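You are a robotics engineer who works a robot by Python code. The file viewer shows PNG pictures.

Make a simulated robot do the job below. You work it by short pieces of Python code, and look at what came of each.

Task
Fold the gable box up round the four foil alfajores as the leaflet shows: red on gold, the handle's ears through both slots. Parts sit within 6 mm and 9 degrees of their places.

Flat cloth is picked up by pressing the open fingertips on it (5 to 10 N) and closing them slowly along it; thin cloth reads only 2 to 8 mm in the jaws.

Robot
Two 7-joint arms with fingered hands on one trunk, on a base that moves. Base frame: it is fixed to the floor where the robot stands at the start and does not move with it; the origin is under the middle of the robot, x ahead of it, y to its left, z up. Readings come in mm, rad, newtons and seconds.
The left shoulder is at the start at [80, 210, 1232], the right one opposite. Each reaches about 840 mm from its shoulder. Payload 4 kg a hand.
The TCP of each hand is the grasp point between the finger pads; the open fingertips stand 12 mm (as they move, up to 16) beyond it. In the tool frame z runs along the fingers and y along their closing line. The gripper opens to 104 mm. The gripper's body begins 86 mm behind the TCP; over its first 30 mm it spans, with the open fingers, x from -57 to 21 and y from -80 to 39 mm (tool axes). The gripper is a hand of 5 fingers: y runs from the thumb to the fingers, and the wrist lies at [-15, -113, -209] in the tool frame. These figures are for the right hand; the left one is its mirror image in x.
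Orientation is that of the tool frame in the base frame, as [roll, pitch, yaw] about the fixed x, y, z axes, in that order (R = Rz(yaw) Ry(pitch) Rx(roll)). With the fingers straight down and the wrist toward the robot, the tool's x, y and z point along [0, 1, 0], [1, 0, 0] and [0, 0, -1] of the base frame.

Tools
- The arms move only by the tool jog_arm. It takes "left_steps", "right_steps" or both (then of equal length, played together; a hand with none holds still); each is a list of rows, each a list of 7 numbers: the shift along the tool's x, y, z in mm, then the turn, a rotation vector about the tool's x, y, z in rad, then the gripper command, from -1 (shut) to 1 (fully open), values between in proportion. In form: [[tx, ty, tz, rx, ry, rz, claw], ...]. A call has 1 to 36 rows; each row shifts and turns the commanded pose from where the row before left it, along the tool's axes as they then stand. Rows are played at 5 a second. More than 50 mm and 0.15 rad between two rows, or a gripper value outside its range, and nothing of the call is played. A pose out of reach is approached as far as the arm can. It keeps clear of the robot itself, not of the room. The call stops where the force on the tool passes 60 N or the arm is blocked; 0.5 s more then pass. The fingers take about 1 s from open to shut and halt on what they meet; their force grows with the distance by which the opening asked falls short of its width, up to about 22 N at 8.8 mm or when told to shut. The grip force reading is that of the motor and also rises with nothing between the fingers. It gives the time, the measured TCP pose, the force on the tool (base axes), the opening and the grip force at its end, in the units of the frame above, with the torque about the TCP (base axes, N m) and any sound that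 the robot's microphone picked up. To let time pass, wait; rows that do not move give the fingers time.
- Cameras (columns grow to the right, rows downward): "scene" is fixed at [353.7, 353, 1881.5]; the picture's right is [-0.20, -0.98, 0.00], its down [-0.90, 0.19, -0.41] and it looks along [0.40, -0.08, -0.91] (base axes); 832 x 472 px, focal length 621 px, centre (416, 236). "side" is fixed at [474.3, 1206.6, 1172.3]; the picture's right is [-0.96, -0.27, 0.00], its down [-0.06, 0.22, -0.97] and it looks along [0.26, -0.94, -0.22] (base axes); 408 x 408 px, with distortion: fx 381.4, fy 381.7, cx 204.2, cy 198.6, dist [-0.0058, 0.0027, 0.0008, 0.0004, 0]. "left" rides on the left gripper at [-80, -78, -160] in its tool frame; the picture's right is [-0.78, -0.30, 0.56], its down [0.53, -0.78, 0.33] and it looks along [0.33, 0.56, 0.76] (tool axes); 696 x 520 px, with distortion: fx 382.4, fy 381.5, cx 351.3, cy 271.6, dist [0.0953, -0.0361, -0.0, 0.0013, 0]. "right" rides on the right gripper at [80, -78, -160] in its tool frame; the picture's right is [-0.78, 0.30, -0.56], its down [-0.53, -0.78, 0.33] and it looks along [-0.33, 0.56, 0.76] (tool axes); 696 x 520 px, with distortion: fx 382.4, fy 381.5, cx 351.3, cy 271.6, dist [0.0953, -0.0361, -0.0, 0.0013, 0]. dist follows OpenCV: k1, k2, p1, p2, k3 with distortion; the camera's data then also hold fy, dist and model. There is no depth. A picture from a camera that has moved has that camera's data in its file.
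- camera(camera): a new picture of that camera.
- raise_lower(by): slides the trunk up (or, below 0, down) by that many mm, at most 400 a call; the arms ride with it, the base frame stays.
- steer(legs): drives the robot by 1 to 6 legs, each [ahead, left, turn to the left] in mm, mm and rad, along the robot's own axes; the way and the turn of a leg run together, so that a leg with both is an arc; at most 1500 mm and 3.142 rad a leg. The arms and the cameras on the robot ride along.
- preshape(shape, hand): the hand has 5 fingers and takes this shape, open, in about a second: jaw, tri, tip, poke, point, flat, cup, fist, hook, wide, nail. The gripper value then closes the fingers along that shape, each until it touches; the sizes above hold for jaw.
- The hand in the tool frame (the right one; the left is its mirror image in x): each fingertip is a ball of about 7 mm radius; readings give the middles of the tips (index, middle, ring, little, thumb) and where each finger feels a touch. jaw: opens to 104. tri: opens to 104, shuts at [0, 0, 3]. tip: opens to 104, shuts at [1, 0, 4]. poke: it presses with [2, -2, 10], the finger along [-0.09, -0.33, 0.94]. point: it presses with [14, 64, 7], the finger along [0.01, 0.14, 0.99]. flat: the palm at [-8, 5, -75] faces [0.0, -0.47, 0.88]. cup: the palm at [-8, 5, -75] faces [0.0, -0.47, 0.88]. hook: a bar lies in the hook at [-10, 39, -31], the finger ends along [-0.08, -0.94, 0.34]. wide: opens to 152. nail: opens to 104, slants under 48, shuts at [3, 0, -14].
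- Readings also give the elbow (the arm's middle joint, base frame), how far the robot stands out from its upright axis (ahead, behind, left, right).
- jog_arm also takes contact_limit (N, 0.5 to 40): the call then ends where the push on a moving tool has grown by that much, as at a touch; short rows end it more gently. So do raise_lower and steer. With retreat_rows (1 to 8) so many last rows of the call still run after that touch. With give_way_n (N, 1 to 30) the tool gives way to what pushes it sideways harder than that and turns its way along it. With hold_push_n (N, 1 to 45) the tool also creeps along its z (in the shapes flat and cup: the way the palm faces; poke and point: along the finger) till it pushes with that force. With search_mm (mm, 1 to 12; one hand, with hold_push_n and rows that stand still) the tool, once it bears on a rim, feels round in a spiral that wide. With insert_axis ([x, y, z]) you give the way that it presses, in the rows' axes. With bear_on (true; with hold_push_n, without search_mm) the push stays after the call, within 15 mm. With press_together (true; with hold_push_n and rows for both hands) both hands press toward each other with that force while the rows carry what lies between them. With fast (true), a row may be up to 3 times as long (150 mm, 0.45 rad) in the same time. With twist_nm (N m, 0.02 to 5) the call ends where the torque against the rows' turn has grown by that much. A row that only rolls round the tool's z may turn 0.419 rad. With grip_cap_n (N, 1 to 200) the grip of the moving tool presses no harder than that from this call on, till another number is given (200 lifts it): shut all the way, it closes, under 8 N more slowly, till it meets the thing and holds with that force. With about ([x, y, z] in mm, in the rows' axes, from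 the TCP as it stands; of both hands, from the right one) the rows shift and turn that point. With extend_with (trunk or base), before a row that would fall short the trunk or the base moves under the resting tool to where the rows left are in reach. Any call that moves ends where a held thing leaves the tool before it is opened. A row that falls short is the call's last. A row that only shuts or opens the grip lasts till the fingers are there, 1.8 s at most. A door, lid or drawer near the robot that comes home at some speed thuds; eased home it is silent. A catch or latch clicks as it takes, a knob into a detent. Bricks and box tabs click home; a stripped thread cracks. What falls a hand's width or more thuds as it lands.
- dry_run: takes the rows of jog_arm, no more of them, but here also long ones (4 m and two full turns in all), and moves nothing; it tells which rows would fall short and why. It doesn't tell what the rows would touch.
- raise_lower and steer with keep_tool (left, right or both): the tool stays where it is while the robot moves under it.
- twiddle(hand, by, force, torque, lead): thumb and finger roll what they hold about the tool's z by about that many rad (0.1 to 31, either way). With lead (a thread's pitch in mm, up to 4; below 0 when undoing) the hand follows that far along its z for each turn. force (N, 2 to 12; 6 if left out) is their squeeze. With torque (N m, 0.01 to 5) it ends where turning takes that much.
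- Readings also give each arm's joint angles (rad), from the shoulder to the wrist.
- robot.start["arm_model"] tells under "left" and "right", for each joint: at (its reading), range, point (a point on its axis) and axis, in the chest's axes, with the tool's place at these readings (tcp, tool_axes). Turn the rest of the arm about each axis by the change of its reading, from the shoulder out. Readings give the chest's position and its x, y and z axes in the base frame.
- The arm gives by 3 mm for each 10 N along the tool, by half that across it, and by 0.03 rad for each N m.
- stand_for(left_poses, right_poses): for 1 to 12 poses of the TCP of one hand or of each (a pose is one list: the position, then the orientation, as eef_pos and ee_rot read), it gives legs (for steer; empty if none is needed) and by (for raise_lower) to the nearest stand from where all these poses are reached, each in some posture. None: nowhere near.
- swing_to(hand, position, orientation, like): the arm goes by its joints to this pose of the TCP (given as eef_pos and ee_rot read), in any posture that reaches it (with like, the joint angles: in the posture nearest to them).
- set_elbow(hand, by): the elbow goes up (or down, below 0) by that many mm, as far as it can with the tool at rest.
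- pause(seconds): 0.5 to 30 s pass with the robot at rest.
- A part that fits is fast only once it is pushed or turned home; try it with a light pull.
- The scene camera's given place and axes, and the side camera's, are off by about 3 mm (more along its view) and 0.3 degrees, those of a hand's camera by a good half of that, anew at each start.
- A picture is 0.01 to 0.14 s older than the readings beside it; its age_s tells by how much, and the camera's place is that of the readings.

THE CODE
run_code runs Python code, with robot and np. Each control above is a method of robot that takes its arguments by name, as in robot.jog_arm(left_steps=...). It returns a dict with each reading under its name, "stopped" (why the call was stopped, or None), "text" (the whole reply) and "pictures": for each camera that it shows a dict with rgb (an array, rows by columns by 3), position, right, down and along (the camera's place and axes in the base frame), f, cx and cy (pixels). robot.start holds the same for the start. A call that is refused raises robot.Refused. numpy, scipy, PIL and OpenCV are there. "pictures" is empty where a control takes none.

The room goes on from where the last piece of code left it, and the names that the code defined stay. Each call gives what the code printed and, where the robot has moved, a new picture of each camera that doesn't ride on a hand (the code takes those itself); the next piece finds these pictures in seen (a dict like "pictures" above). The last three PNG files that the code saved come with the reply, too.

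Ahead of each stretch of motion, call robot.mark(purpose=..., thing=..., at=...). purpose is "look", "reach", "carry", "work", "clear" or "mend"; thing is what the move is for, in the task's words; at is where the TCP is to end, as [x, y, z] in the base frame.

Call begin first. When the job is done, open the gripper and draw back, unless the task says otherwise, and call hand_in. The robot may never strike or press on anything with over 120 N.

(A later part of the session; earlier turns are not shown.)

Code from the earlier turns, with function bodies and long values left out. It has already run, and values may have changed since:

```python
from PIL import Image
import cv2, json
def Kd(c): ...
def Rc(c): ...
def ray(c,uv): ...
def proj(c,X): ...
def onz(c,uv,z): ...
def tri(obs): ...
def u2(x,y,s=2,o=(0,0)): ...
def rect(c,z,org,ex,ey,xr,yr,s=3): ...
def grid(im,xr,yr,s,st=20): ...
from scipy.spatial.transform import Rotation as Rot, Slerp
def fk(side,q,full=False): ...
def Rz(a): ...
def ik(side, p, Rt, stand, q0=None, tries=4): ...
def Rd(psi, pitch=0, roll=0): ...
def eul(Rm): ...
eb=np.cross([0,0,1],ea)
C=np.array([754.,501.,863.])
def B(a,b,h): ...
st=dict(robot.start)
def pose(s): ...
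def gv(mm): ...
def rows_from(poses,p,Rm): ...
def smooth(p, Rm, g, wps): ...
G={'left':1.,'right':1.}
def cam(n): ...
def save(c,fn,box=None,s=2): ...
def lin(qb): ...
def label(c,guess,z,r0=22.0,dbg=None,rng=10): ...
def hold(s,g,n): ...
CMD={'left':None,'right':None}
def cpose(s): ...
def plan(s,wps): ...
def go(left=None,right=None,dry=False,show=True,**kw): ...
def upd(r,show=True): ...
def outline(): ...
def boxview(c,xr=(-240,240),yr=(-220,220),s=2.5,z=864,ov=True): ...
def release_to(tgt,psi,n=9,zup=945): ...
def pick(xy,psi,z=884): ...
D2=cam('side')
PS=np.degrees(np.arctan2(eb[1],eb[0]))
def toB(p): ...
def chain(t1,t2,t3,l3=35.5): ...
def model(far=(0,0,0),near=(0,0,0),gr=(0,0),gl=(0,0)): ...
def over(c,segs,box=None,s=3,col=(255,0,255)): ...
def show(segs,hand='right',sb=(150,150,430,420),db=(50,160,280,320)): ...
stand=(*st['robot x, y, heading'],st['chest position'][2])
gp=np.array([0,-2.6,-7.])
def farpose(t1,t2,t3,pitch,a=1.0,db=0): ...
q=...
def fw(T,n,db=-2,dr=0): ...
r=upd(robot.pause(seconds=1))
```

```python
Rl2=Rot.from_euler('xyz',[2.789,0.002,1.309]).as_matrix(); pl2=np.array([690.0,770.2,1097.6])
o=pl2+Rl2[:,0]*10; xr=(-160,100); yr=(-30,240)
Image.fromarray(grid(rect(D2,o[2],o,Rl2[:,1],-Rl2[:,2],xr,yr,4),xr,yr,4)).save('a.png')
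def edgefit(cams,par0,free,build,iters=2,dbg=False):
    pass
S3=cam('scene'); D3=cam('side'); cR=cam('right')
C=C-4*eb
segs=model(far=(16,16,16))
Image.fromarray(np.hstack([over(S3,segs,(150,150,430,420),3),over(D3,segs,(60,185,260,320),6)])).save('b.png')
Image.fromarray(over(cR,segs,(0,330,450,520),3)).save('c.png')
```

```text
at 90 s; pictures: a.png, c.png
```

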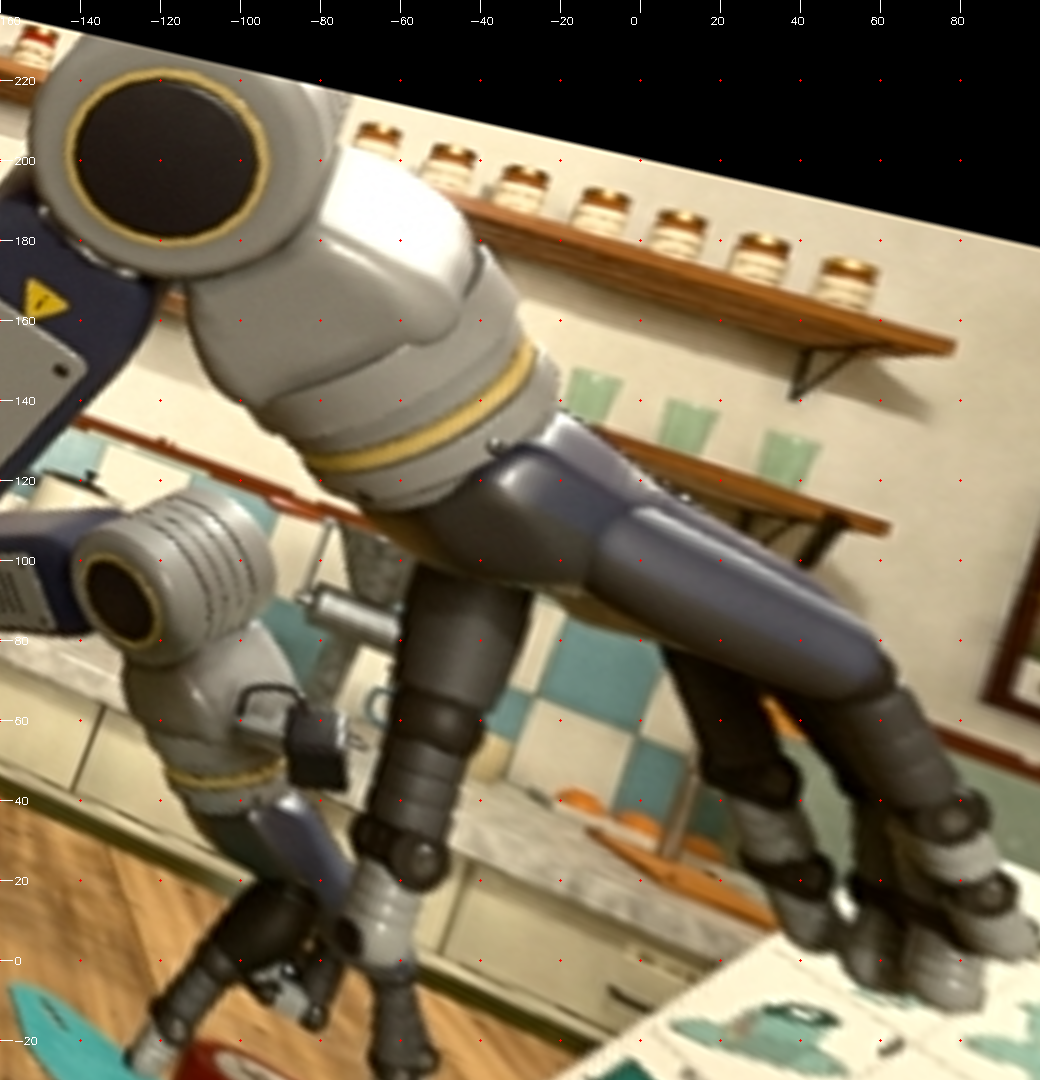

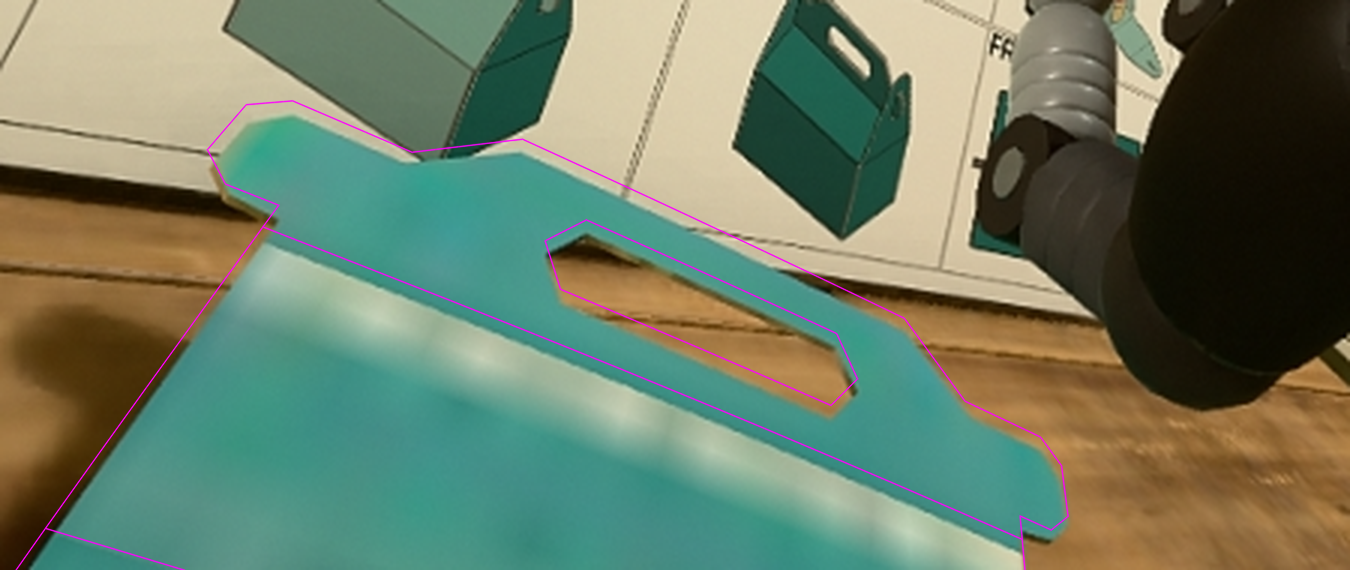

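```python
robot.mark(purpose='mend',thing='far side wall, hook under it',at=B(30,150,40).tolist())
r=upd(robot.jog_arm(right_steps=hold('right',gv(70),1),grip_cap_n=200),False)
r=upd(robot.preshape(shape='jaw',hand='right')); G['right']=1; CMD['right']=None; print(r['right_fingertips'])
robot.mark(purpose='reach',thing='near side wall',at=[600,740,840])
r=upd(robot.preshape(shape='flat',hand='left')); G['left']=1; CMD['left']=None; print(r['left_fingertips'])
cL=cam('left'); save(cL,'a.png',s=1.5); save(cam('side'),'b.png',s=2.5)
```

```text
stopped: None | t 92.4
  left [712.6, 917.3, 1098.5] [2.791, 0.002, 1.183] F [0.6, -0.5, -0.1] gap 103.7 gf 0.0
  right [861.7, 448.4, 990.1] [2.19, -0.002, 1.131] F [1.2, -0.5, -0.4] gap 99.3 gf 0.0
[[5.2, 57.9, 3.4], [-11.2, 55.2, 4.2], [-28.6, 50.0, 0.7], [-44.3, 48.2, -14.7], [0.5, -58.6, 1.6]]
stopped: None | t 93.3
  left [712.6, 917.2, 1098.6] [2.791, 0.002, 1.183] F [-0.2, 0.2, 0.1] gap 0.0 gf 0.0
  right [861.7, 448.4, 990.2] [2.19, -0.002, 1.132] F [-0.2, 0.0, 0.1] gap 101.0 gf 0.0
[[-12.1, 95.4, -23.8], [11.4, 104.8, -17.8], [31.7, 94.2, -19.6], [53.5, 73.3, -33.0], [-47.5, 51.2, -43.7]]
at 93 s; pictures: scene, side, a.png, b.png
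```

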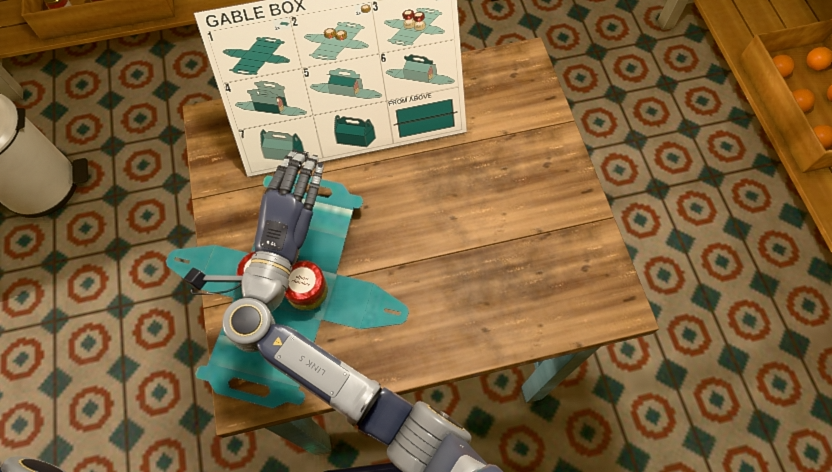

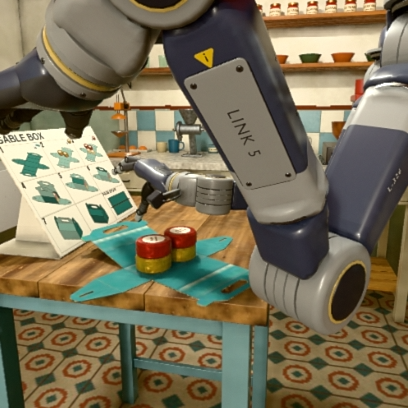

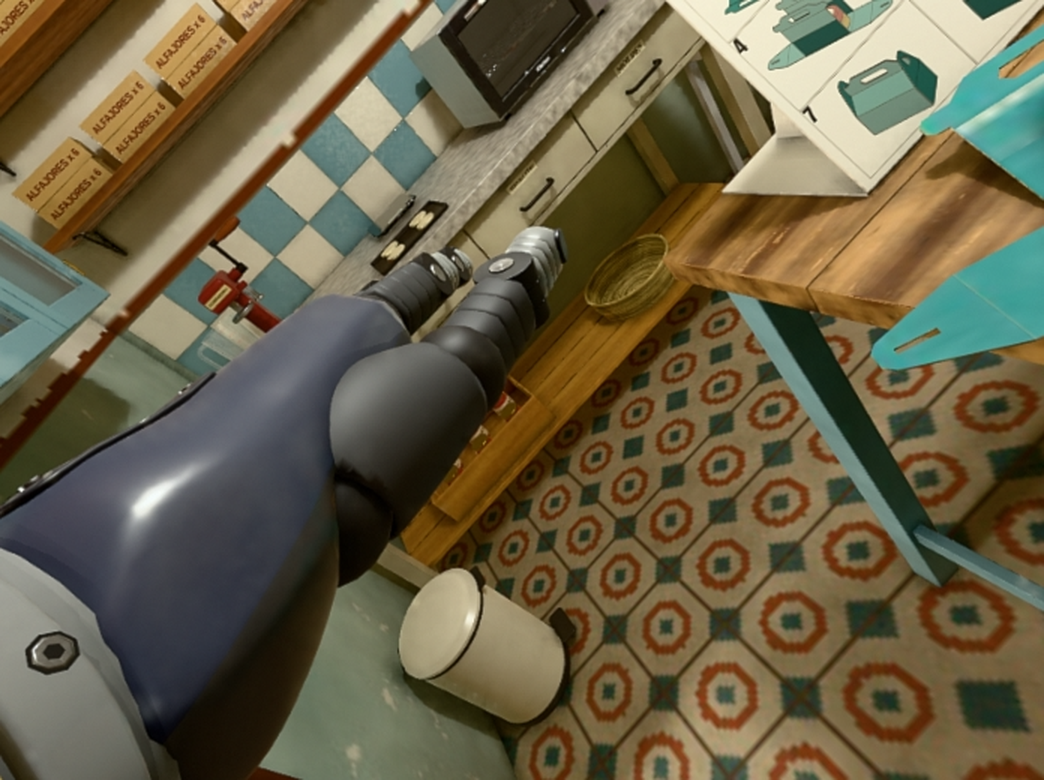

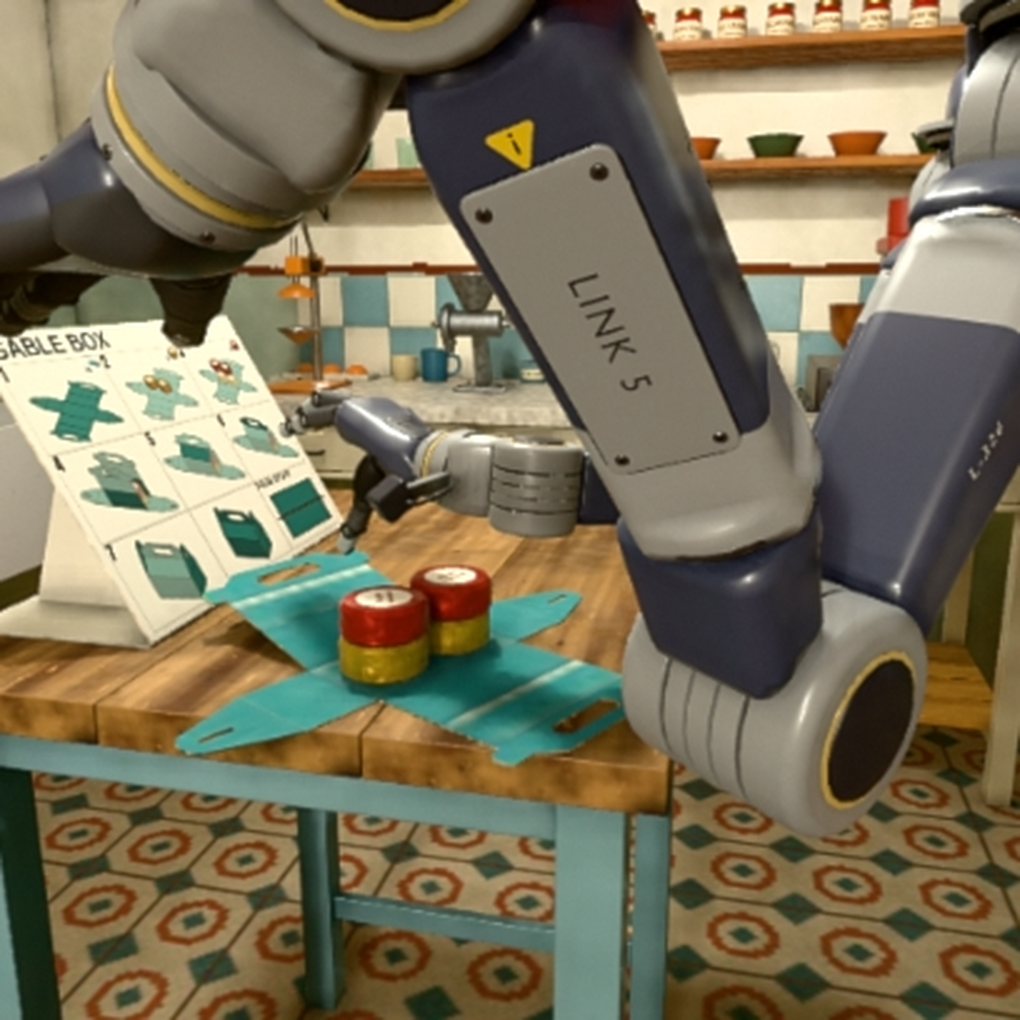

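```python
C[2]=860.5
stand=(*st['robot x, y, heading'],st['chest position'][2])
Mt=np.array([11.4,104.8,-17.8])
def Lp(P,psi,pitch=10): Rm=Rd(psi,pitch); return np.array(P,float)-Rm@Mt,Rm
def Rp(a,b,z,g,pitch,psi=None):
    Rm=Rd(PS if psi is None else psi,pitch); return B(a,b,z)-Rm@np.array([0,g/2+7,4.]),Rm
def side_pt(t1,t2,s,off=8):
    t=np.radians([t1,t2]); l=np.array([min(s,66),max(s-66,0)]); tt=t[1] if s>66 else t[0]
    return 42+l@np.cos(t)+off*np.sin(tt), l@np.sin(t)-off*np.cos(tt)
w=lambda v,sd=None:Rz((sd or stand)[2])@v+np.array([(sd or stand)[0],(sd or stand)[1],(sd or stand)[3]])
def chk(s,poses,sd=None):
    q=st[s+'_joint angles']
    for p,Rm in poses:
        e,q=ik(s,p,Rm,sd or stand,q,1); pts=fk(s,q,True)[2]
        print(round(e),q,'elbow',np.round(w(pts[3],sd)),'wrist',np.round(w(pts[5],sd)),'tcp',np.round(p))
def nb(a,t1,t2,s): b,z=side_pt(t1,t2,s); return B(a,-b,z)
LP=[Lp((612,690,852),-68),Lp((628,652,842),-68),Lp((630,650,880),-68),Lp(B(-62,-165,33),-64),Lp(nb(-48,35,37,122),-60),Lp(nb(-38,55,62,112),-57),Lp(nb(-32,75,88,104),-55),Lp(nb(-30,85,102,98),-55)]
chk('left',LP)
RP=[Rp(30,212,60,72,-10),Rp(30,207,18,72,-20),Rp(30,182,17,72,-22),Rp(30,*side_pt(35,45,145),72,-22),Rp(30,*side_pt(55,75,143),72,-22),Rp(30,*side_pt(72,100,140),80,-22),Rp(30,55,114,98,0),Rp(30,8,100,2,0)]
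chk('right',RP)
print([toB(p) for p,_ in RP])
```

```text
0 [ 1.75  0.14 -0.83  1.63  0.92 -2.   -1.76] elbow [315. 706. 936.] wrist [ 516.  919. 1003.] tcp [564. 779. 816.]
0 [ 1.71  0.05 -0.87  1.67  0.85 -1.93 -1.73] elbow [317. 679. 934.] wrist [532. 881. 993.] tcp [580. 741. 806.]
0 [ 1.68  0.1  -0.88  1.76  0.93 -1.98 -1.6 ] elbow [317. 695. 935.] wrist [ 534.  879. 1031.] tcp [582. 739. 844.]
0 [ 0.99 -0.03 -0.15  1.9   0.87 -2.   -1.55] elbow [313. 659. 935.] wrist [ 516.  852. 1044.] tcp [574. 714. 858.]
0 [ 0.96 -0.05 -0.19  2.04  0.89 -1.97 -1.36] elbow [307. 654. 936.] wrist [ 512.  823. 1076.] tcp [580. 690. 890.]
0 [ 0.87 -0.01 -0.28  2.1   0.87 -1.88 -1.14] elbow [313. 667. 935.] wrist [ 530.  791. 1102.] tcp [605. 661. 916.]
0 [ 0.78  0.06 -0.35  2.08  0.83 -1.77 -0.98] elbow [328. 684. 934.] wrist [ 557.  764. 1112.] tcp [636. 636. 926.]
0 [ 0.74  0.1  -0.38  2.03  0.81 -1.72 -0.94] elbow [337. 692. 934.] wrist [ 573.  754. 1110.] tcp [652. 626. 923.]
0 [-0.43  1.05  0.12  0.76 -0.41 -1.44  0.69] elbow [ 533.  347. 1068.] wrist [ 811.  419. 1158.] tcp [891. 403. 932.]
0 [-0.38  1.16  0.18  0.46 -0.35 -1.39  0.67] elbow [ 553.  342. 1098.] wrist [ 845.  403. 1132.] tcp [889. 404. 897.]
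0 [-0.41  1.1   0.19  0.59 -0.33 -1.48  0.67] elbow [ 541.  347. 1081.] wrist [ 830.  409. 1134.] tcp [867. 414. 897.]
0 [-0.46  1.12  0.18  0.81 -0.34 -1.71  0.64] elbow [ 539.  359. 1085.] wrist [ 808.  420. 1205.] tcp [845. 424. 968.]
0 [-0.54  1.07  0.17  1.05 -0.35 -1.9   0.65] elbow [ 524.  375. 1073.] wrist [ 763.  441. 1243.] tcp [ 800.  446. 1007.]
0 [-0.73  1.02  0.34  1.24 -0.54 -2.    0.6 ] elbow [ 490.  414. 1062.] wrist [ 714.  465. 1255.] tcp [ 751.  469. 1019.]
0 [-0.87  0.71  0.19  1.5  -0.69 -1.78  0.76] elbow [424. 391. 995.] wrist [ 621.  509. 1188.] tcp [737. 476. 978.]
0 [-0.87  0.68  0.19  1.49 -0.68 -1.75  0.78] elbow [419. 386. 990.] wrist [ 622.  508. 1174.] tcp [738. 476. 964.]
[array([ 30.  , 170.35,  71.41]), array([ 30.  , 167.96,  36.47]), array([ 30.  , 143.63,  36.82]), array([ 30.  , 119.21, 107.88]), array([ 30.  ,  69.14, 146.19]), array([ 30.  ,  15.34, 158.35]), array([ 30.,  -1., 118.]), array([ 30.,   0., 104.])]
at 93 s; pictures: none, as the robot has not moved
```

```python
WL=[(*Lp((690,790,950),-50,14),1,8),(*Lp((614,688,853),-66),1,7)]
WR=[(*Rp(30,205,85,80,5),gv(80),8),(*Rp(30,212,55,72,-13),gv(72),4),(*Rp(30,209,20,72,-20),gv(72),3)]
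go(left=WL,right=WR,dry=True)
```

```text
every row is in reach
left fingertips at the last pose, as now bent (base frame): [[589.0, 687.0, 857.0], [613.0, 688.0, 851.0], [628.0, 706.0, 853.0], [639.0, 736.0, 862.0], [536.0, 716.0, 869.0]]
right fingertips at the last pose, as now bent (base frame): [[942.0, 384.0, 877.0], [935.0, 368.0, 876.0], [929.0, 353.0, 879.0], [926.0, 337.0, 898.0], [840.0, 426.0, 918.0]]
at 93 s; pictures: scene, side
```

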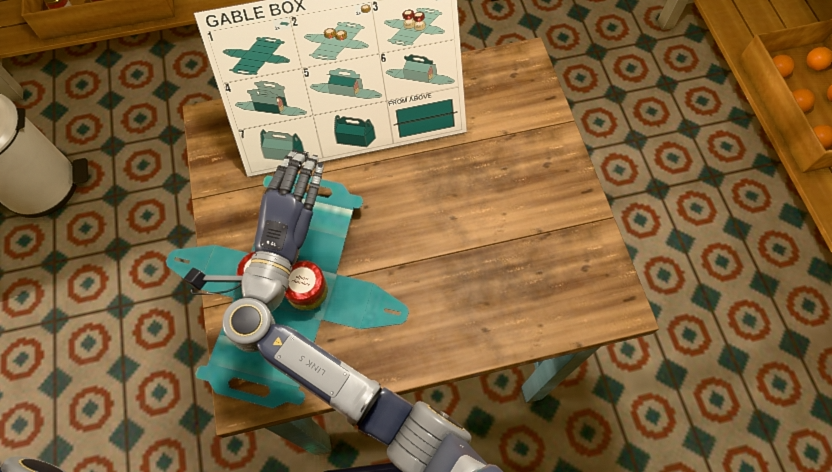

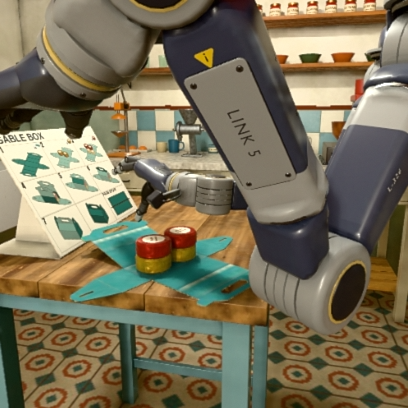

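```python
robot.mark(purpose='reach',thing='both side walls',at=WR[-1][0].tolist())
go(left=WL,right=WR)
def tips(s): p,Rm=pose(s); return np.array([toB(p+Rm@np.array(t)) for t in st[s+'_fingertips']])
print(tips('right'),tips('left'),st['left_elbow'],st['right_elbow'])
segs=model(far=(15,15,15))
Image.fromarray(over(cam('left'),segs,None,1.8)).save('a.png'); Image.fromarray(over(cam('right'),segs,None,1.8)).save('b.png')
```

```text
stopped: None | t 96.9
  left [562.6, 774.1, 816.4] [2.966, -0.002, 0.417] F [0.3, -0.1, -0.8] gap 0.0 gf 0.0
  right [891.5, 402.2, 899.9] [-2.793, -0.002, 1.128] F [-0.7, 0.3, 0.1] gap 74.6 gf 0.2
[[ 24.01 209.48  21.13]
 [ 41.71 210.07  20.35]
 [ 57.32 212.56  24.52]
 [ 73.14 217.34  36.16]
 [ 31.12 128.58  51.16]] [[ -95.91 -224.11   -3.67]
 [-106.35 -202.96   -5.85]
 [-129.92 -194.34   -2.91]
 [-162.73 -199.53    3.1 ]
 [-103.81 -276.43   11.27]] [324.6, 688.4, 935.3] [556.6, 338.8, 1097.5]
at 97 s; pictures: scene, side, a.png, b.png
```

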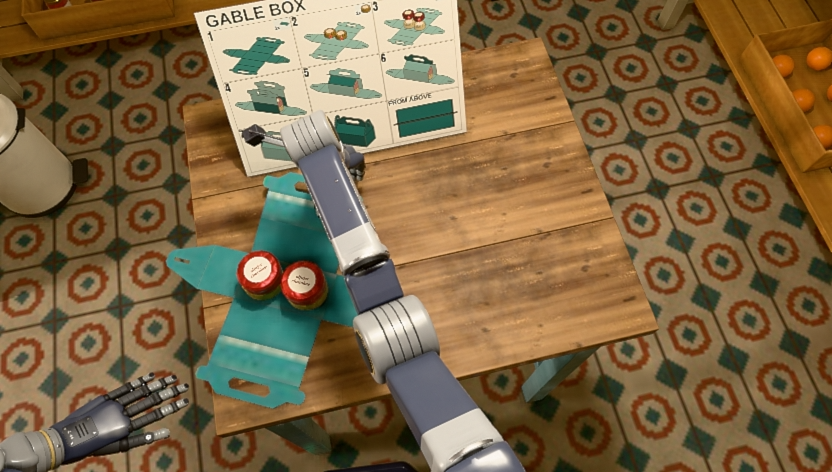

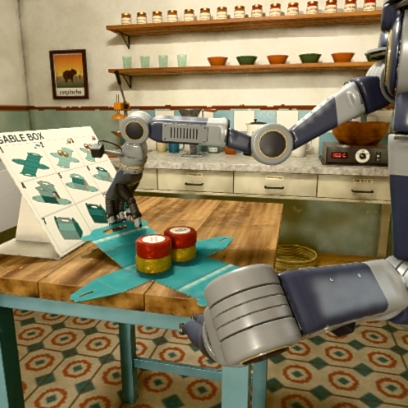

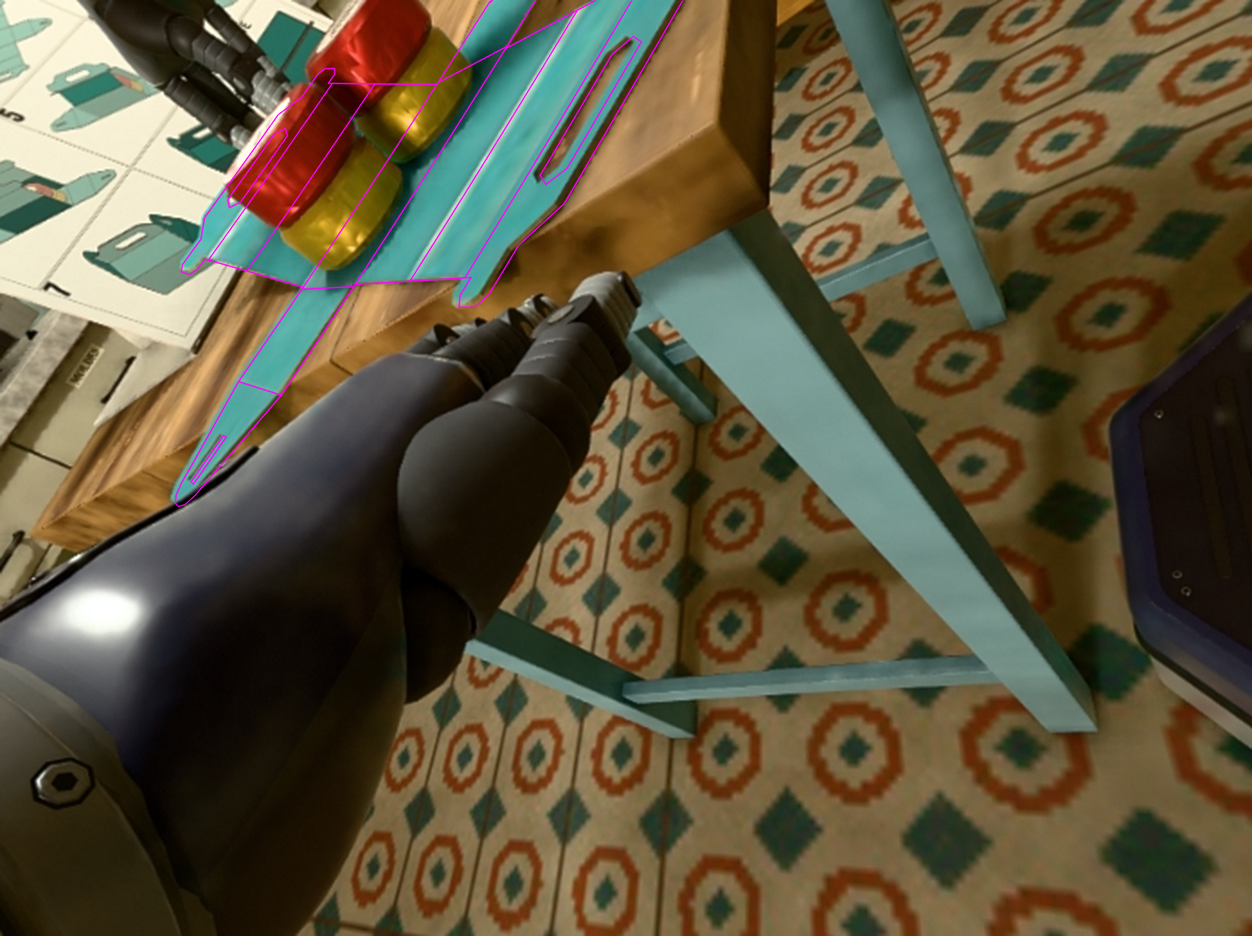

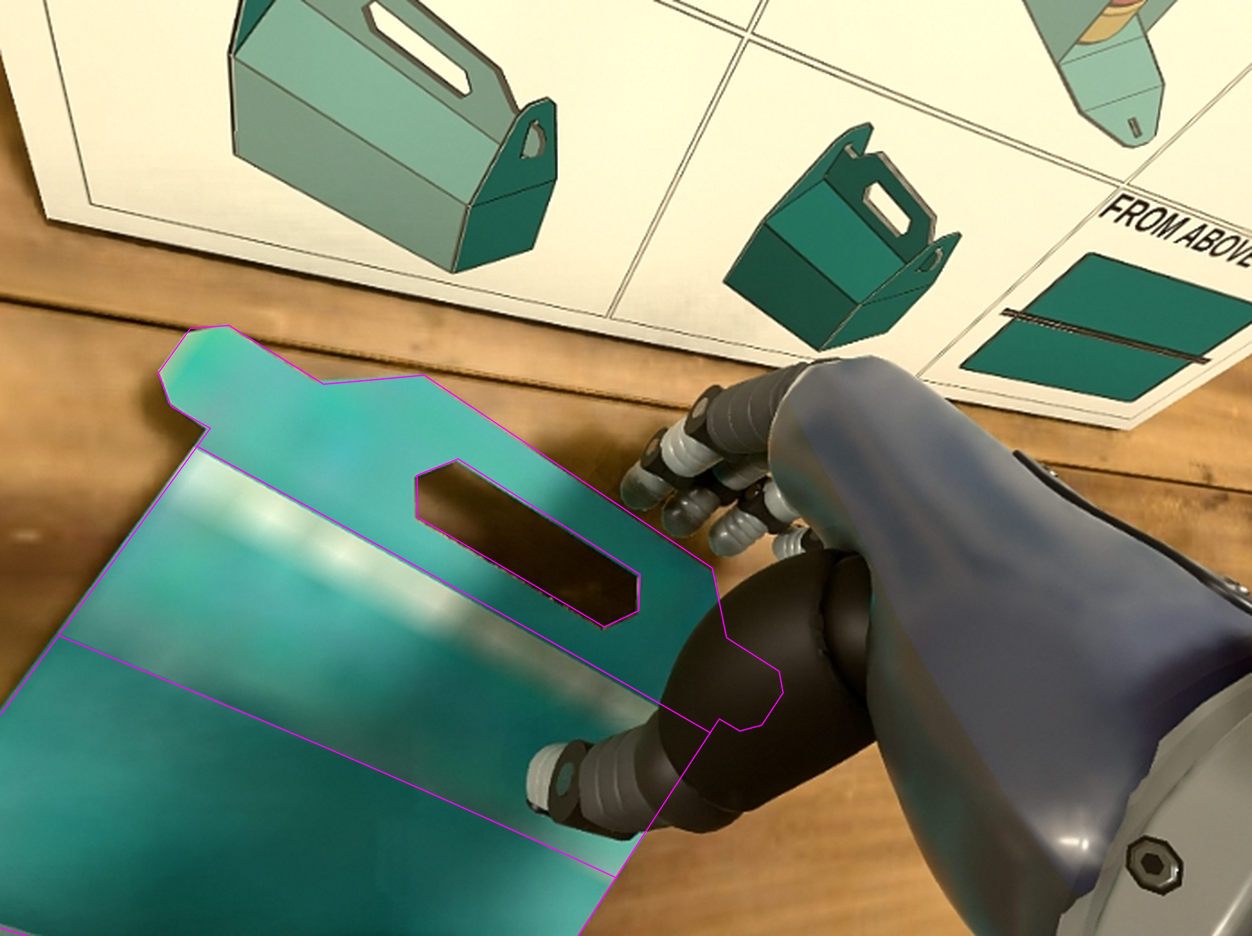

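```python
robot.mark(purpose='work',thing='both side walls, fold up',at=Rp(30,*side_pt(25,28,145,10),72,-22)[0].tolist())
WL=[(*Lp((624,666,840),-66),1,3),(*Lp((629,654.5,839),-66),1,2),(*Lp((630,654,880),-66),1,6)]
WR=[(*Rp(30,196,16,72,-21),gv(72),3),(*Rp(30,184,17,72,-22),gv(72),2),(*Rp(30,178,45,72,-22),gv(72),6)]
go(left=WL,right=WR,contact_limit=5)
print(tips('right'),tips('left'))
show(model(far=(24,24,24),near=(13,13,13)),'left')
```

```text
stopped: None | t 100.8
  left [578.0, 739.9, 843.8] [2.968, -0.002, 0.418] F [-0.6, -0.1, 0.2] gap 0.0 gf 0.1
  right [863.1, 415.7, 925.5] [-2.756, 0.0, 1.125] F [0.0, -0.6, -0.7] gap 74.6 gf 0.1
  extra {'left_touch': [None, [12.7, 100.8, -35.9], None, None, None]}
[[ 24.15 177.35  45.29]
 [ 41.85 177.86  44.52]
 [ 57.46 180.46  48.63]
 [ 73.27 185.62  60.12]
 [ 30.95  97.59  78.3 ]] [[ -71.63 -195.4    23.54]
 [ -83.13 -174.09   20.44]
 [-105.67 -165.66   24.31]
 [-137.35 -171.57   29.79]
 [ -79.46 -247.7    38.58]]
at 101 s; pictures: scene, side, a.png, b.png, c.png
```

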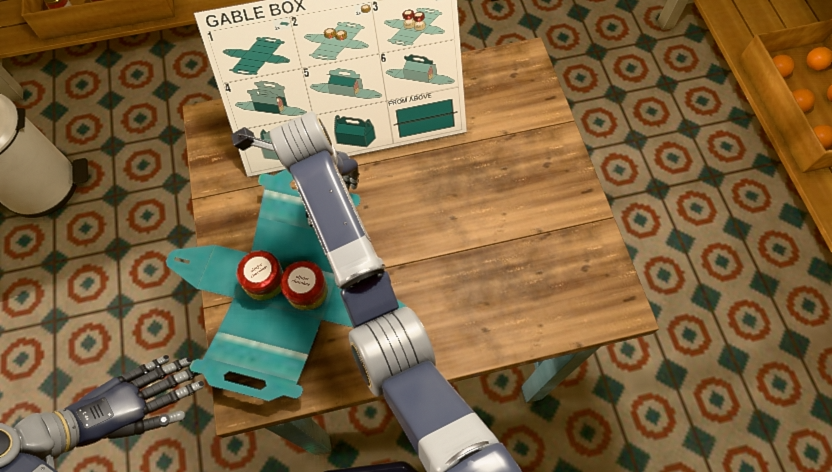

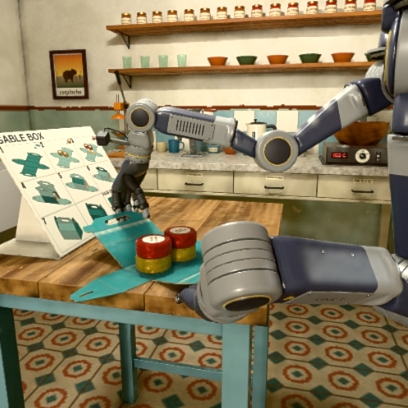

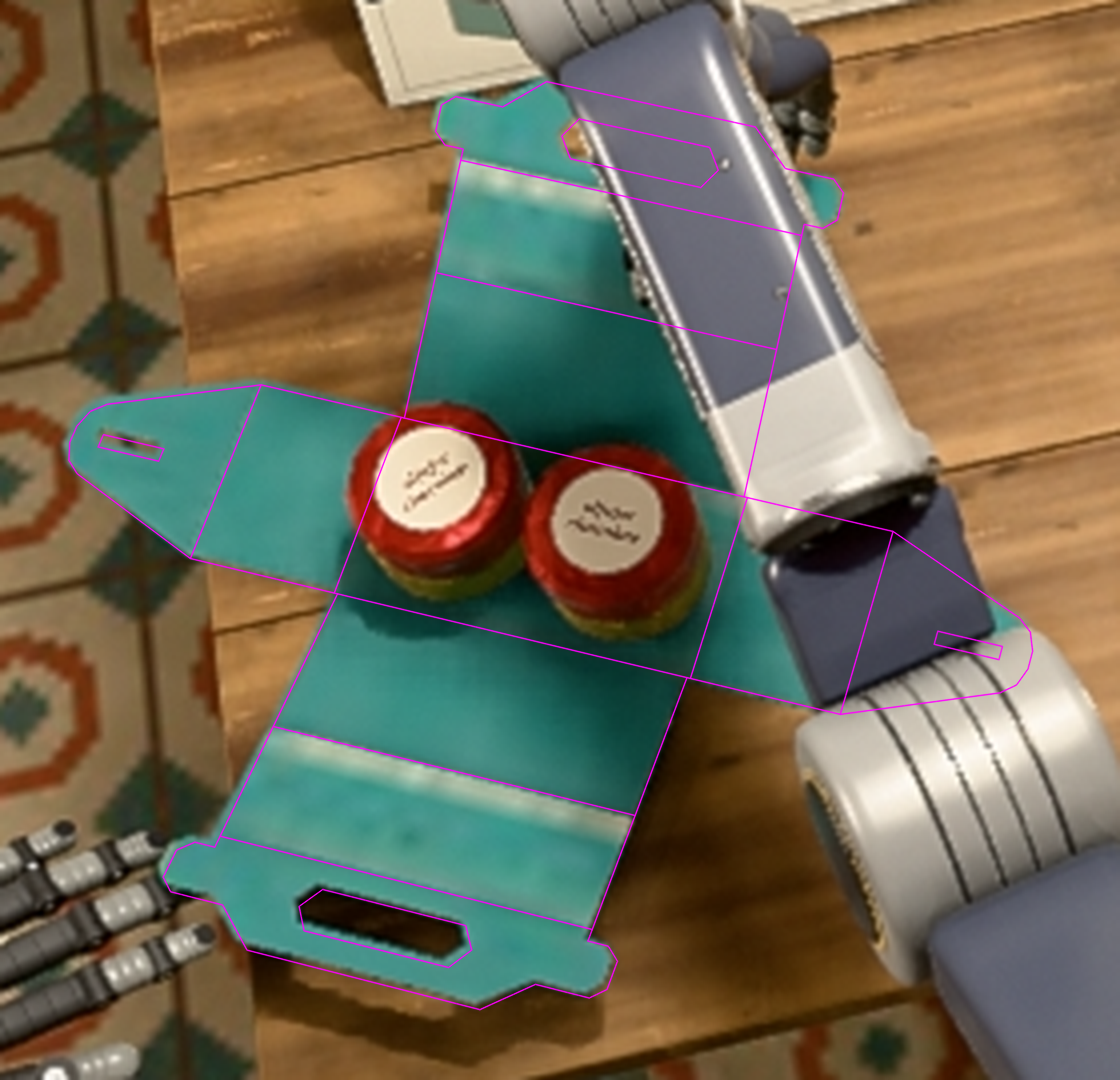

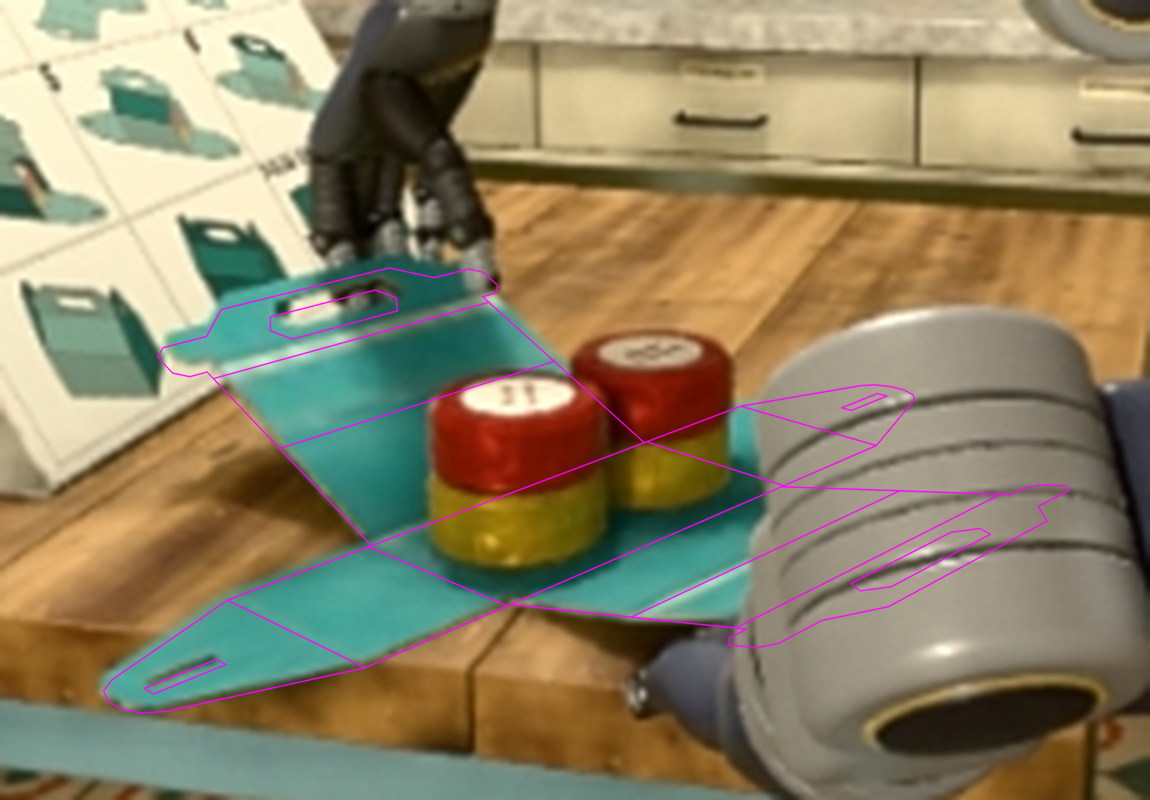

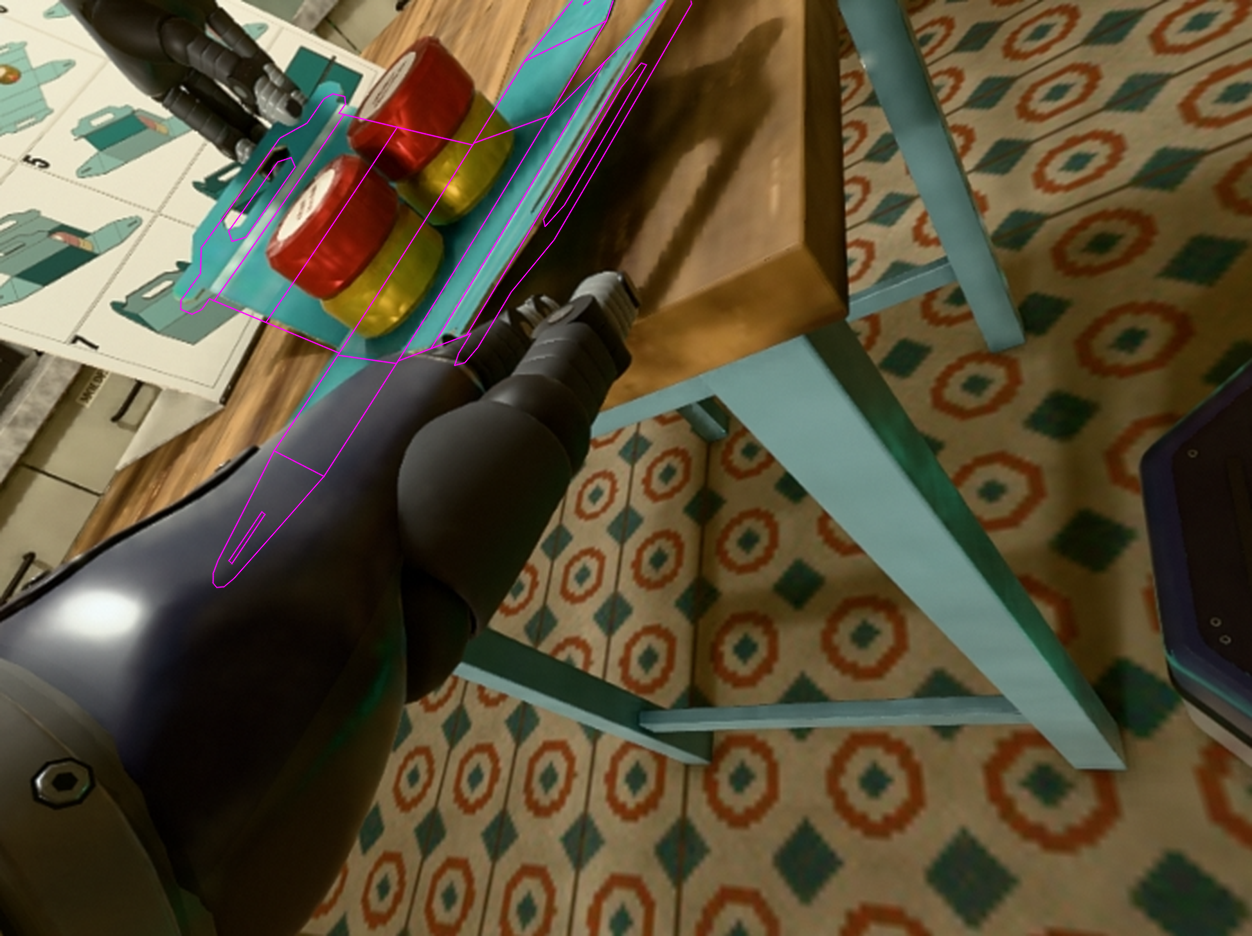

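```python
def Lp(P,psi,pitch=10,roll=0): Rm=Rd(psi,pitch,roll); return np.array(P,float)-Rm@Mt,Rm
WL=[(*Lp(B(-70,-172,21),-57,5,-5),1,3),(*Lp(B(-52,-168,25),-51,3,-8),1,3),(*Lp(B(-38,-158,40),-51,5,-8),1,3),(*Lp(nb(-32,35,37,122),-52,8,-6),1,3),(*Lp(nb(-30,50,56,114),-53,10,-4),1,4)]
WR=[(*Rp(30,177,47,72,-22),gv(72),3),(*Rp(30,176,49,72,-22),gv(72),3),(*Rp(30,174,53,72,-22),gv(72),3),(*Rp(30,*side_pt(32,38,143,10),72,-22),gv(72),3),(*Rp(30,*side_pt(45,59,142),72,-22),gv(72),4)]
go(left=WL,right=WR,dry=True)
robot.mark(purpose='work',thing='both side walls, fold up',at=WR[-1][0].tolist())
go(left=WL,right=WR)
print(tips('right'),tips('left'))
show(model(far=(45,59,59),near=(50,56,56)),'left')
```

```text
every row is in reach
left fingertips at the last pose, as now bent (base frame): [[633.0, 573.0, 952.0], [657.0, 579.0, 947.0], [670.0, 599.0, 949.0], [671.0, 632.0, 953.0], [585.0, 592.0, 969.0]]
right fingertips at the last pose, as now bent (base frame): [[861.0, 422.0, 969.0], [854.0, 407.0, 969.0], [849.0, 391.0, 972.0], [848.0, 374.0, 984.0], [786.0, 451.0, 1002.0]]
stopped: None | t 105.2
  left [584.7, 650.6, 909.8] [2.966, 0.071, 0.648] F [-1.6, 0.3, -0.5] gap 0.0 gf 0.0
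  right [823.8, 433.8, 988.2] [-2.756, -0.002, 1.125] F [0.5, -0.3, 0.2] gap 74.6 gf 0.0
  extra {'left_touch': [None, None, [36.9, 105.5, -23.7], None, None]}
[[ 24.62 134.08 108.  ]
 [ 42.32 134.59 107.2 ]
 [ 57.93 137.19 111.28]
 [ 73.77 142.36 122.73]
 [ 31.49  54.33 141.  ]] [[ -12.48 -135.72   90.47]
 [ -27.91 -118.54   87.22]
 [ -51.78 -114.87   88.69]
 [ -82.15 -127.38   91.89]
 [  -9.22 -187.91  107.43]]
at 105 s; pictures: scene, side, a.png, b.png, c.png
```

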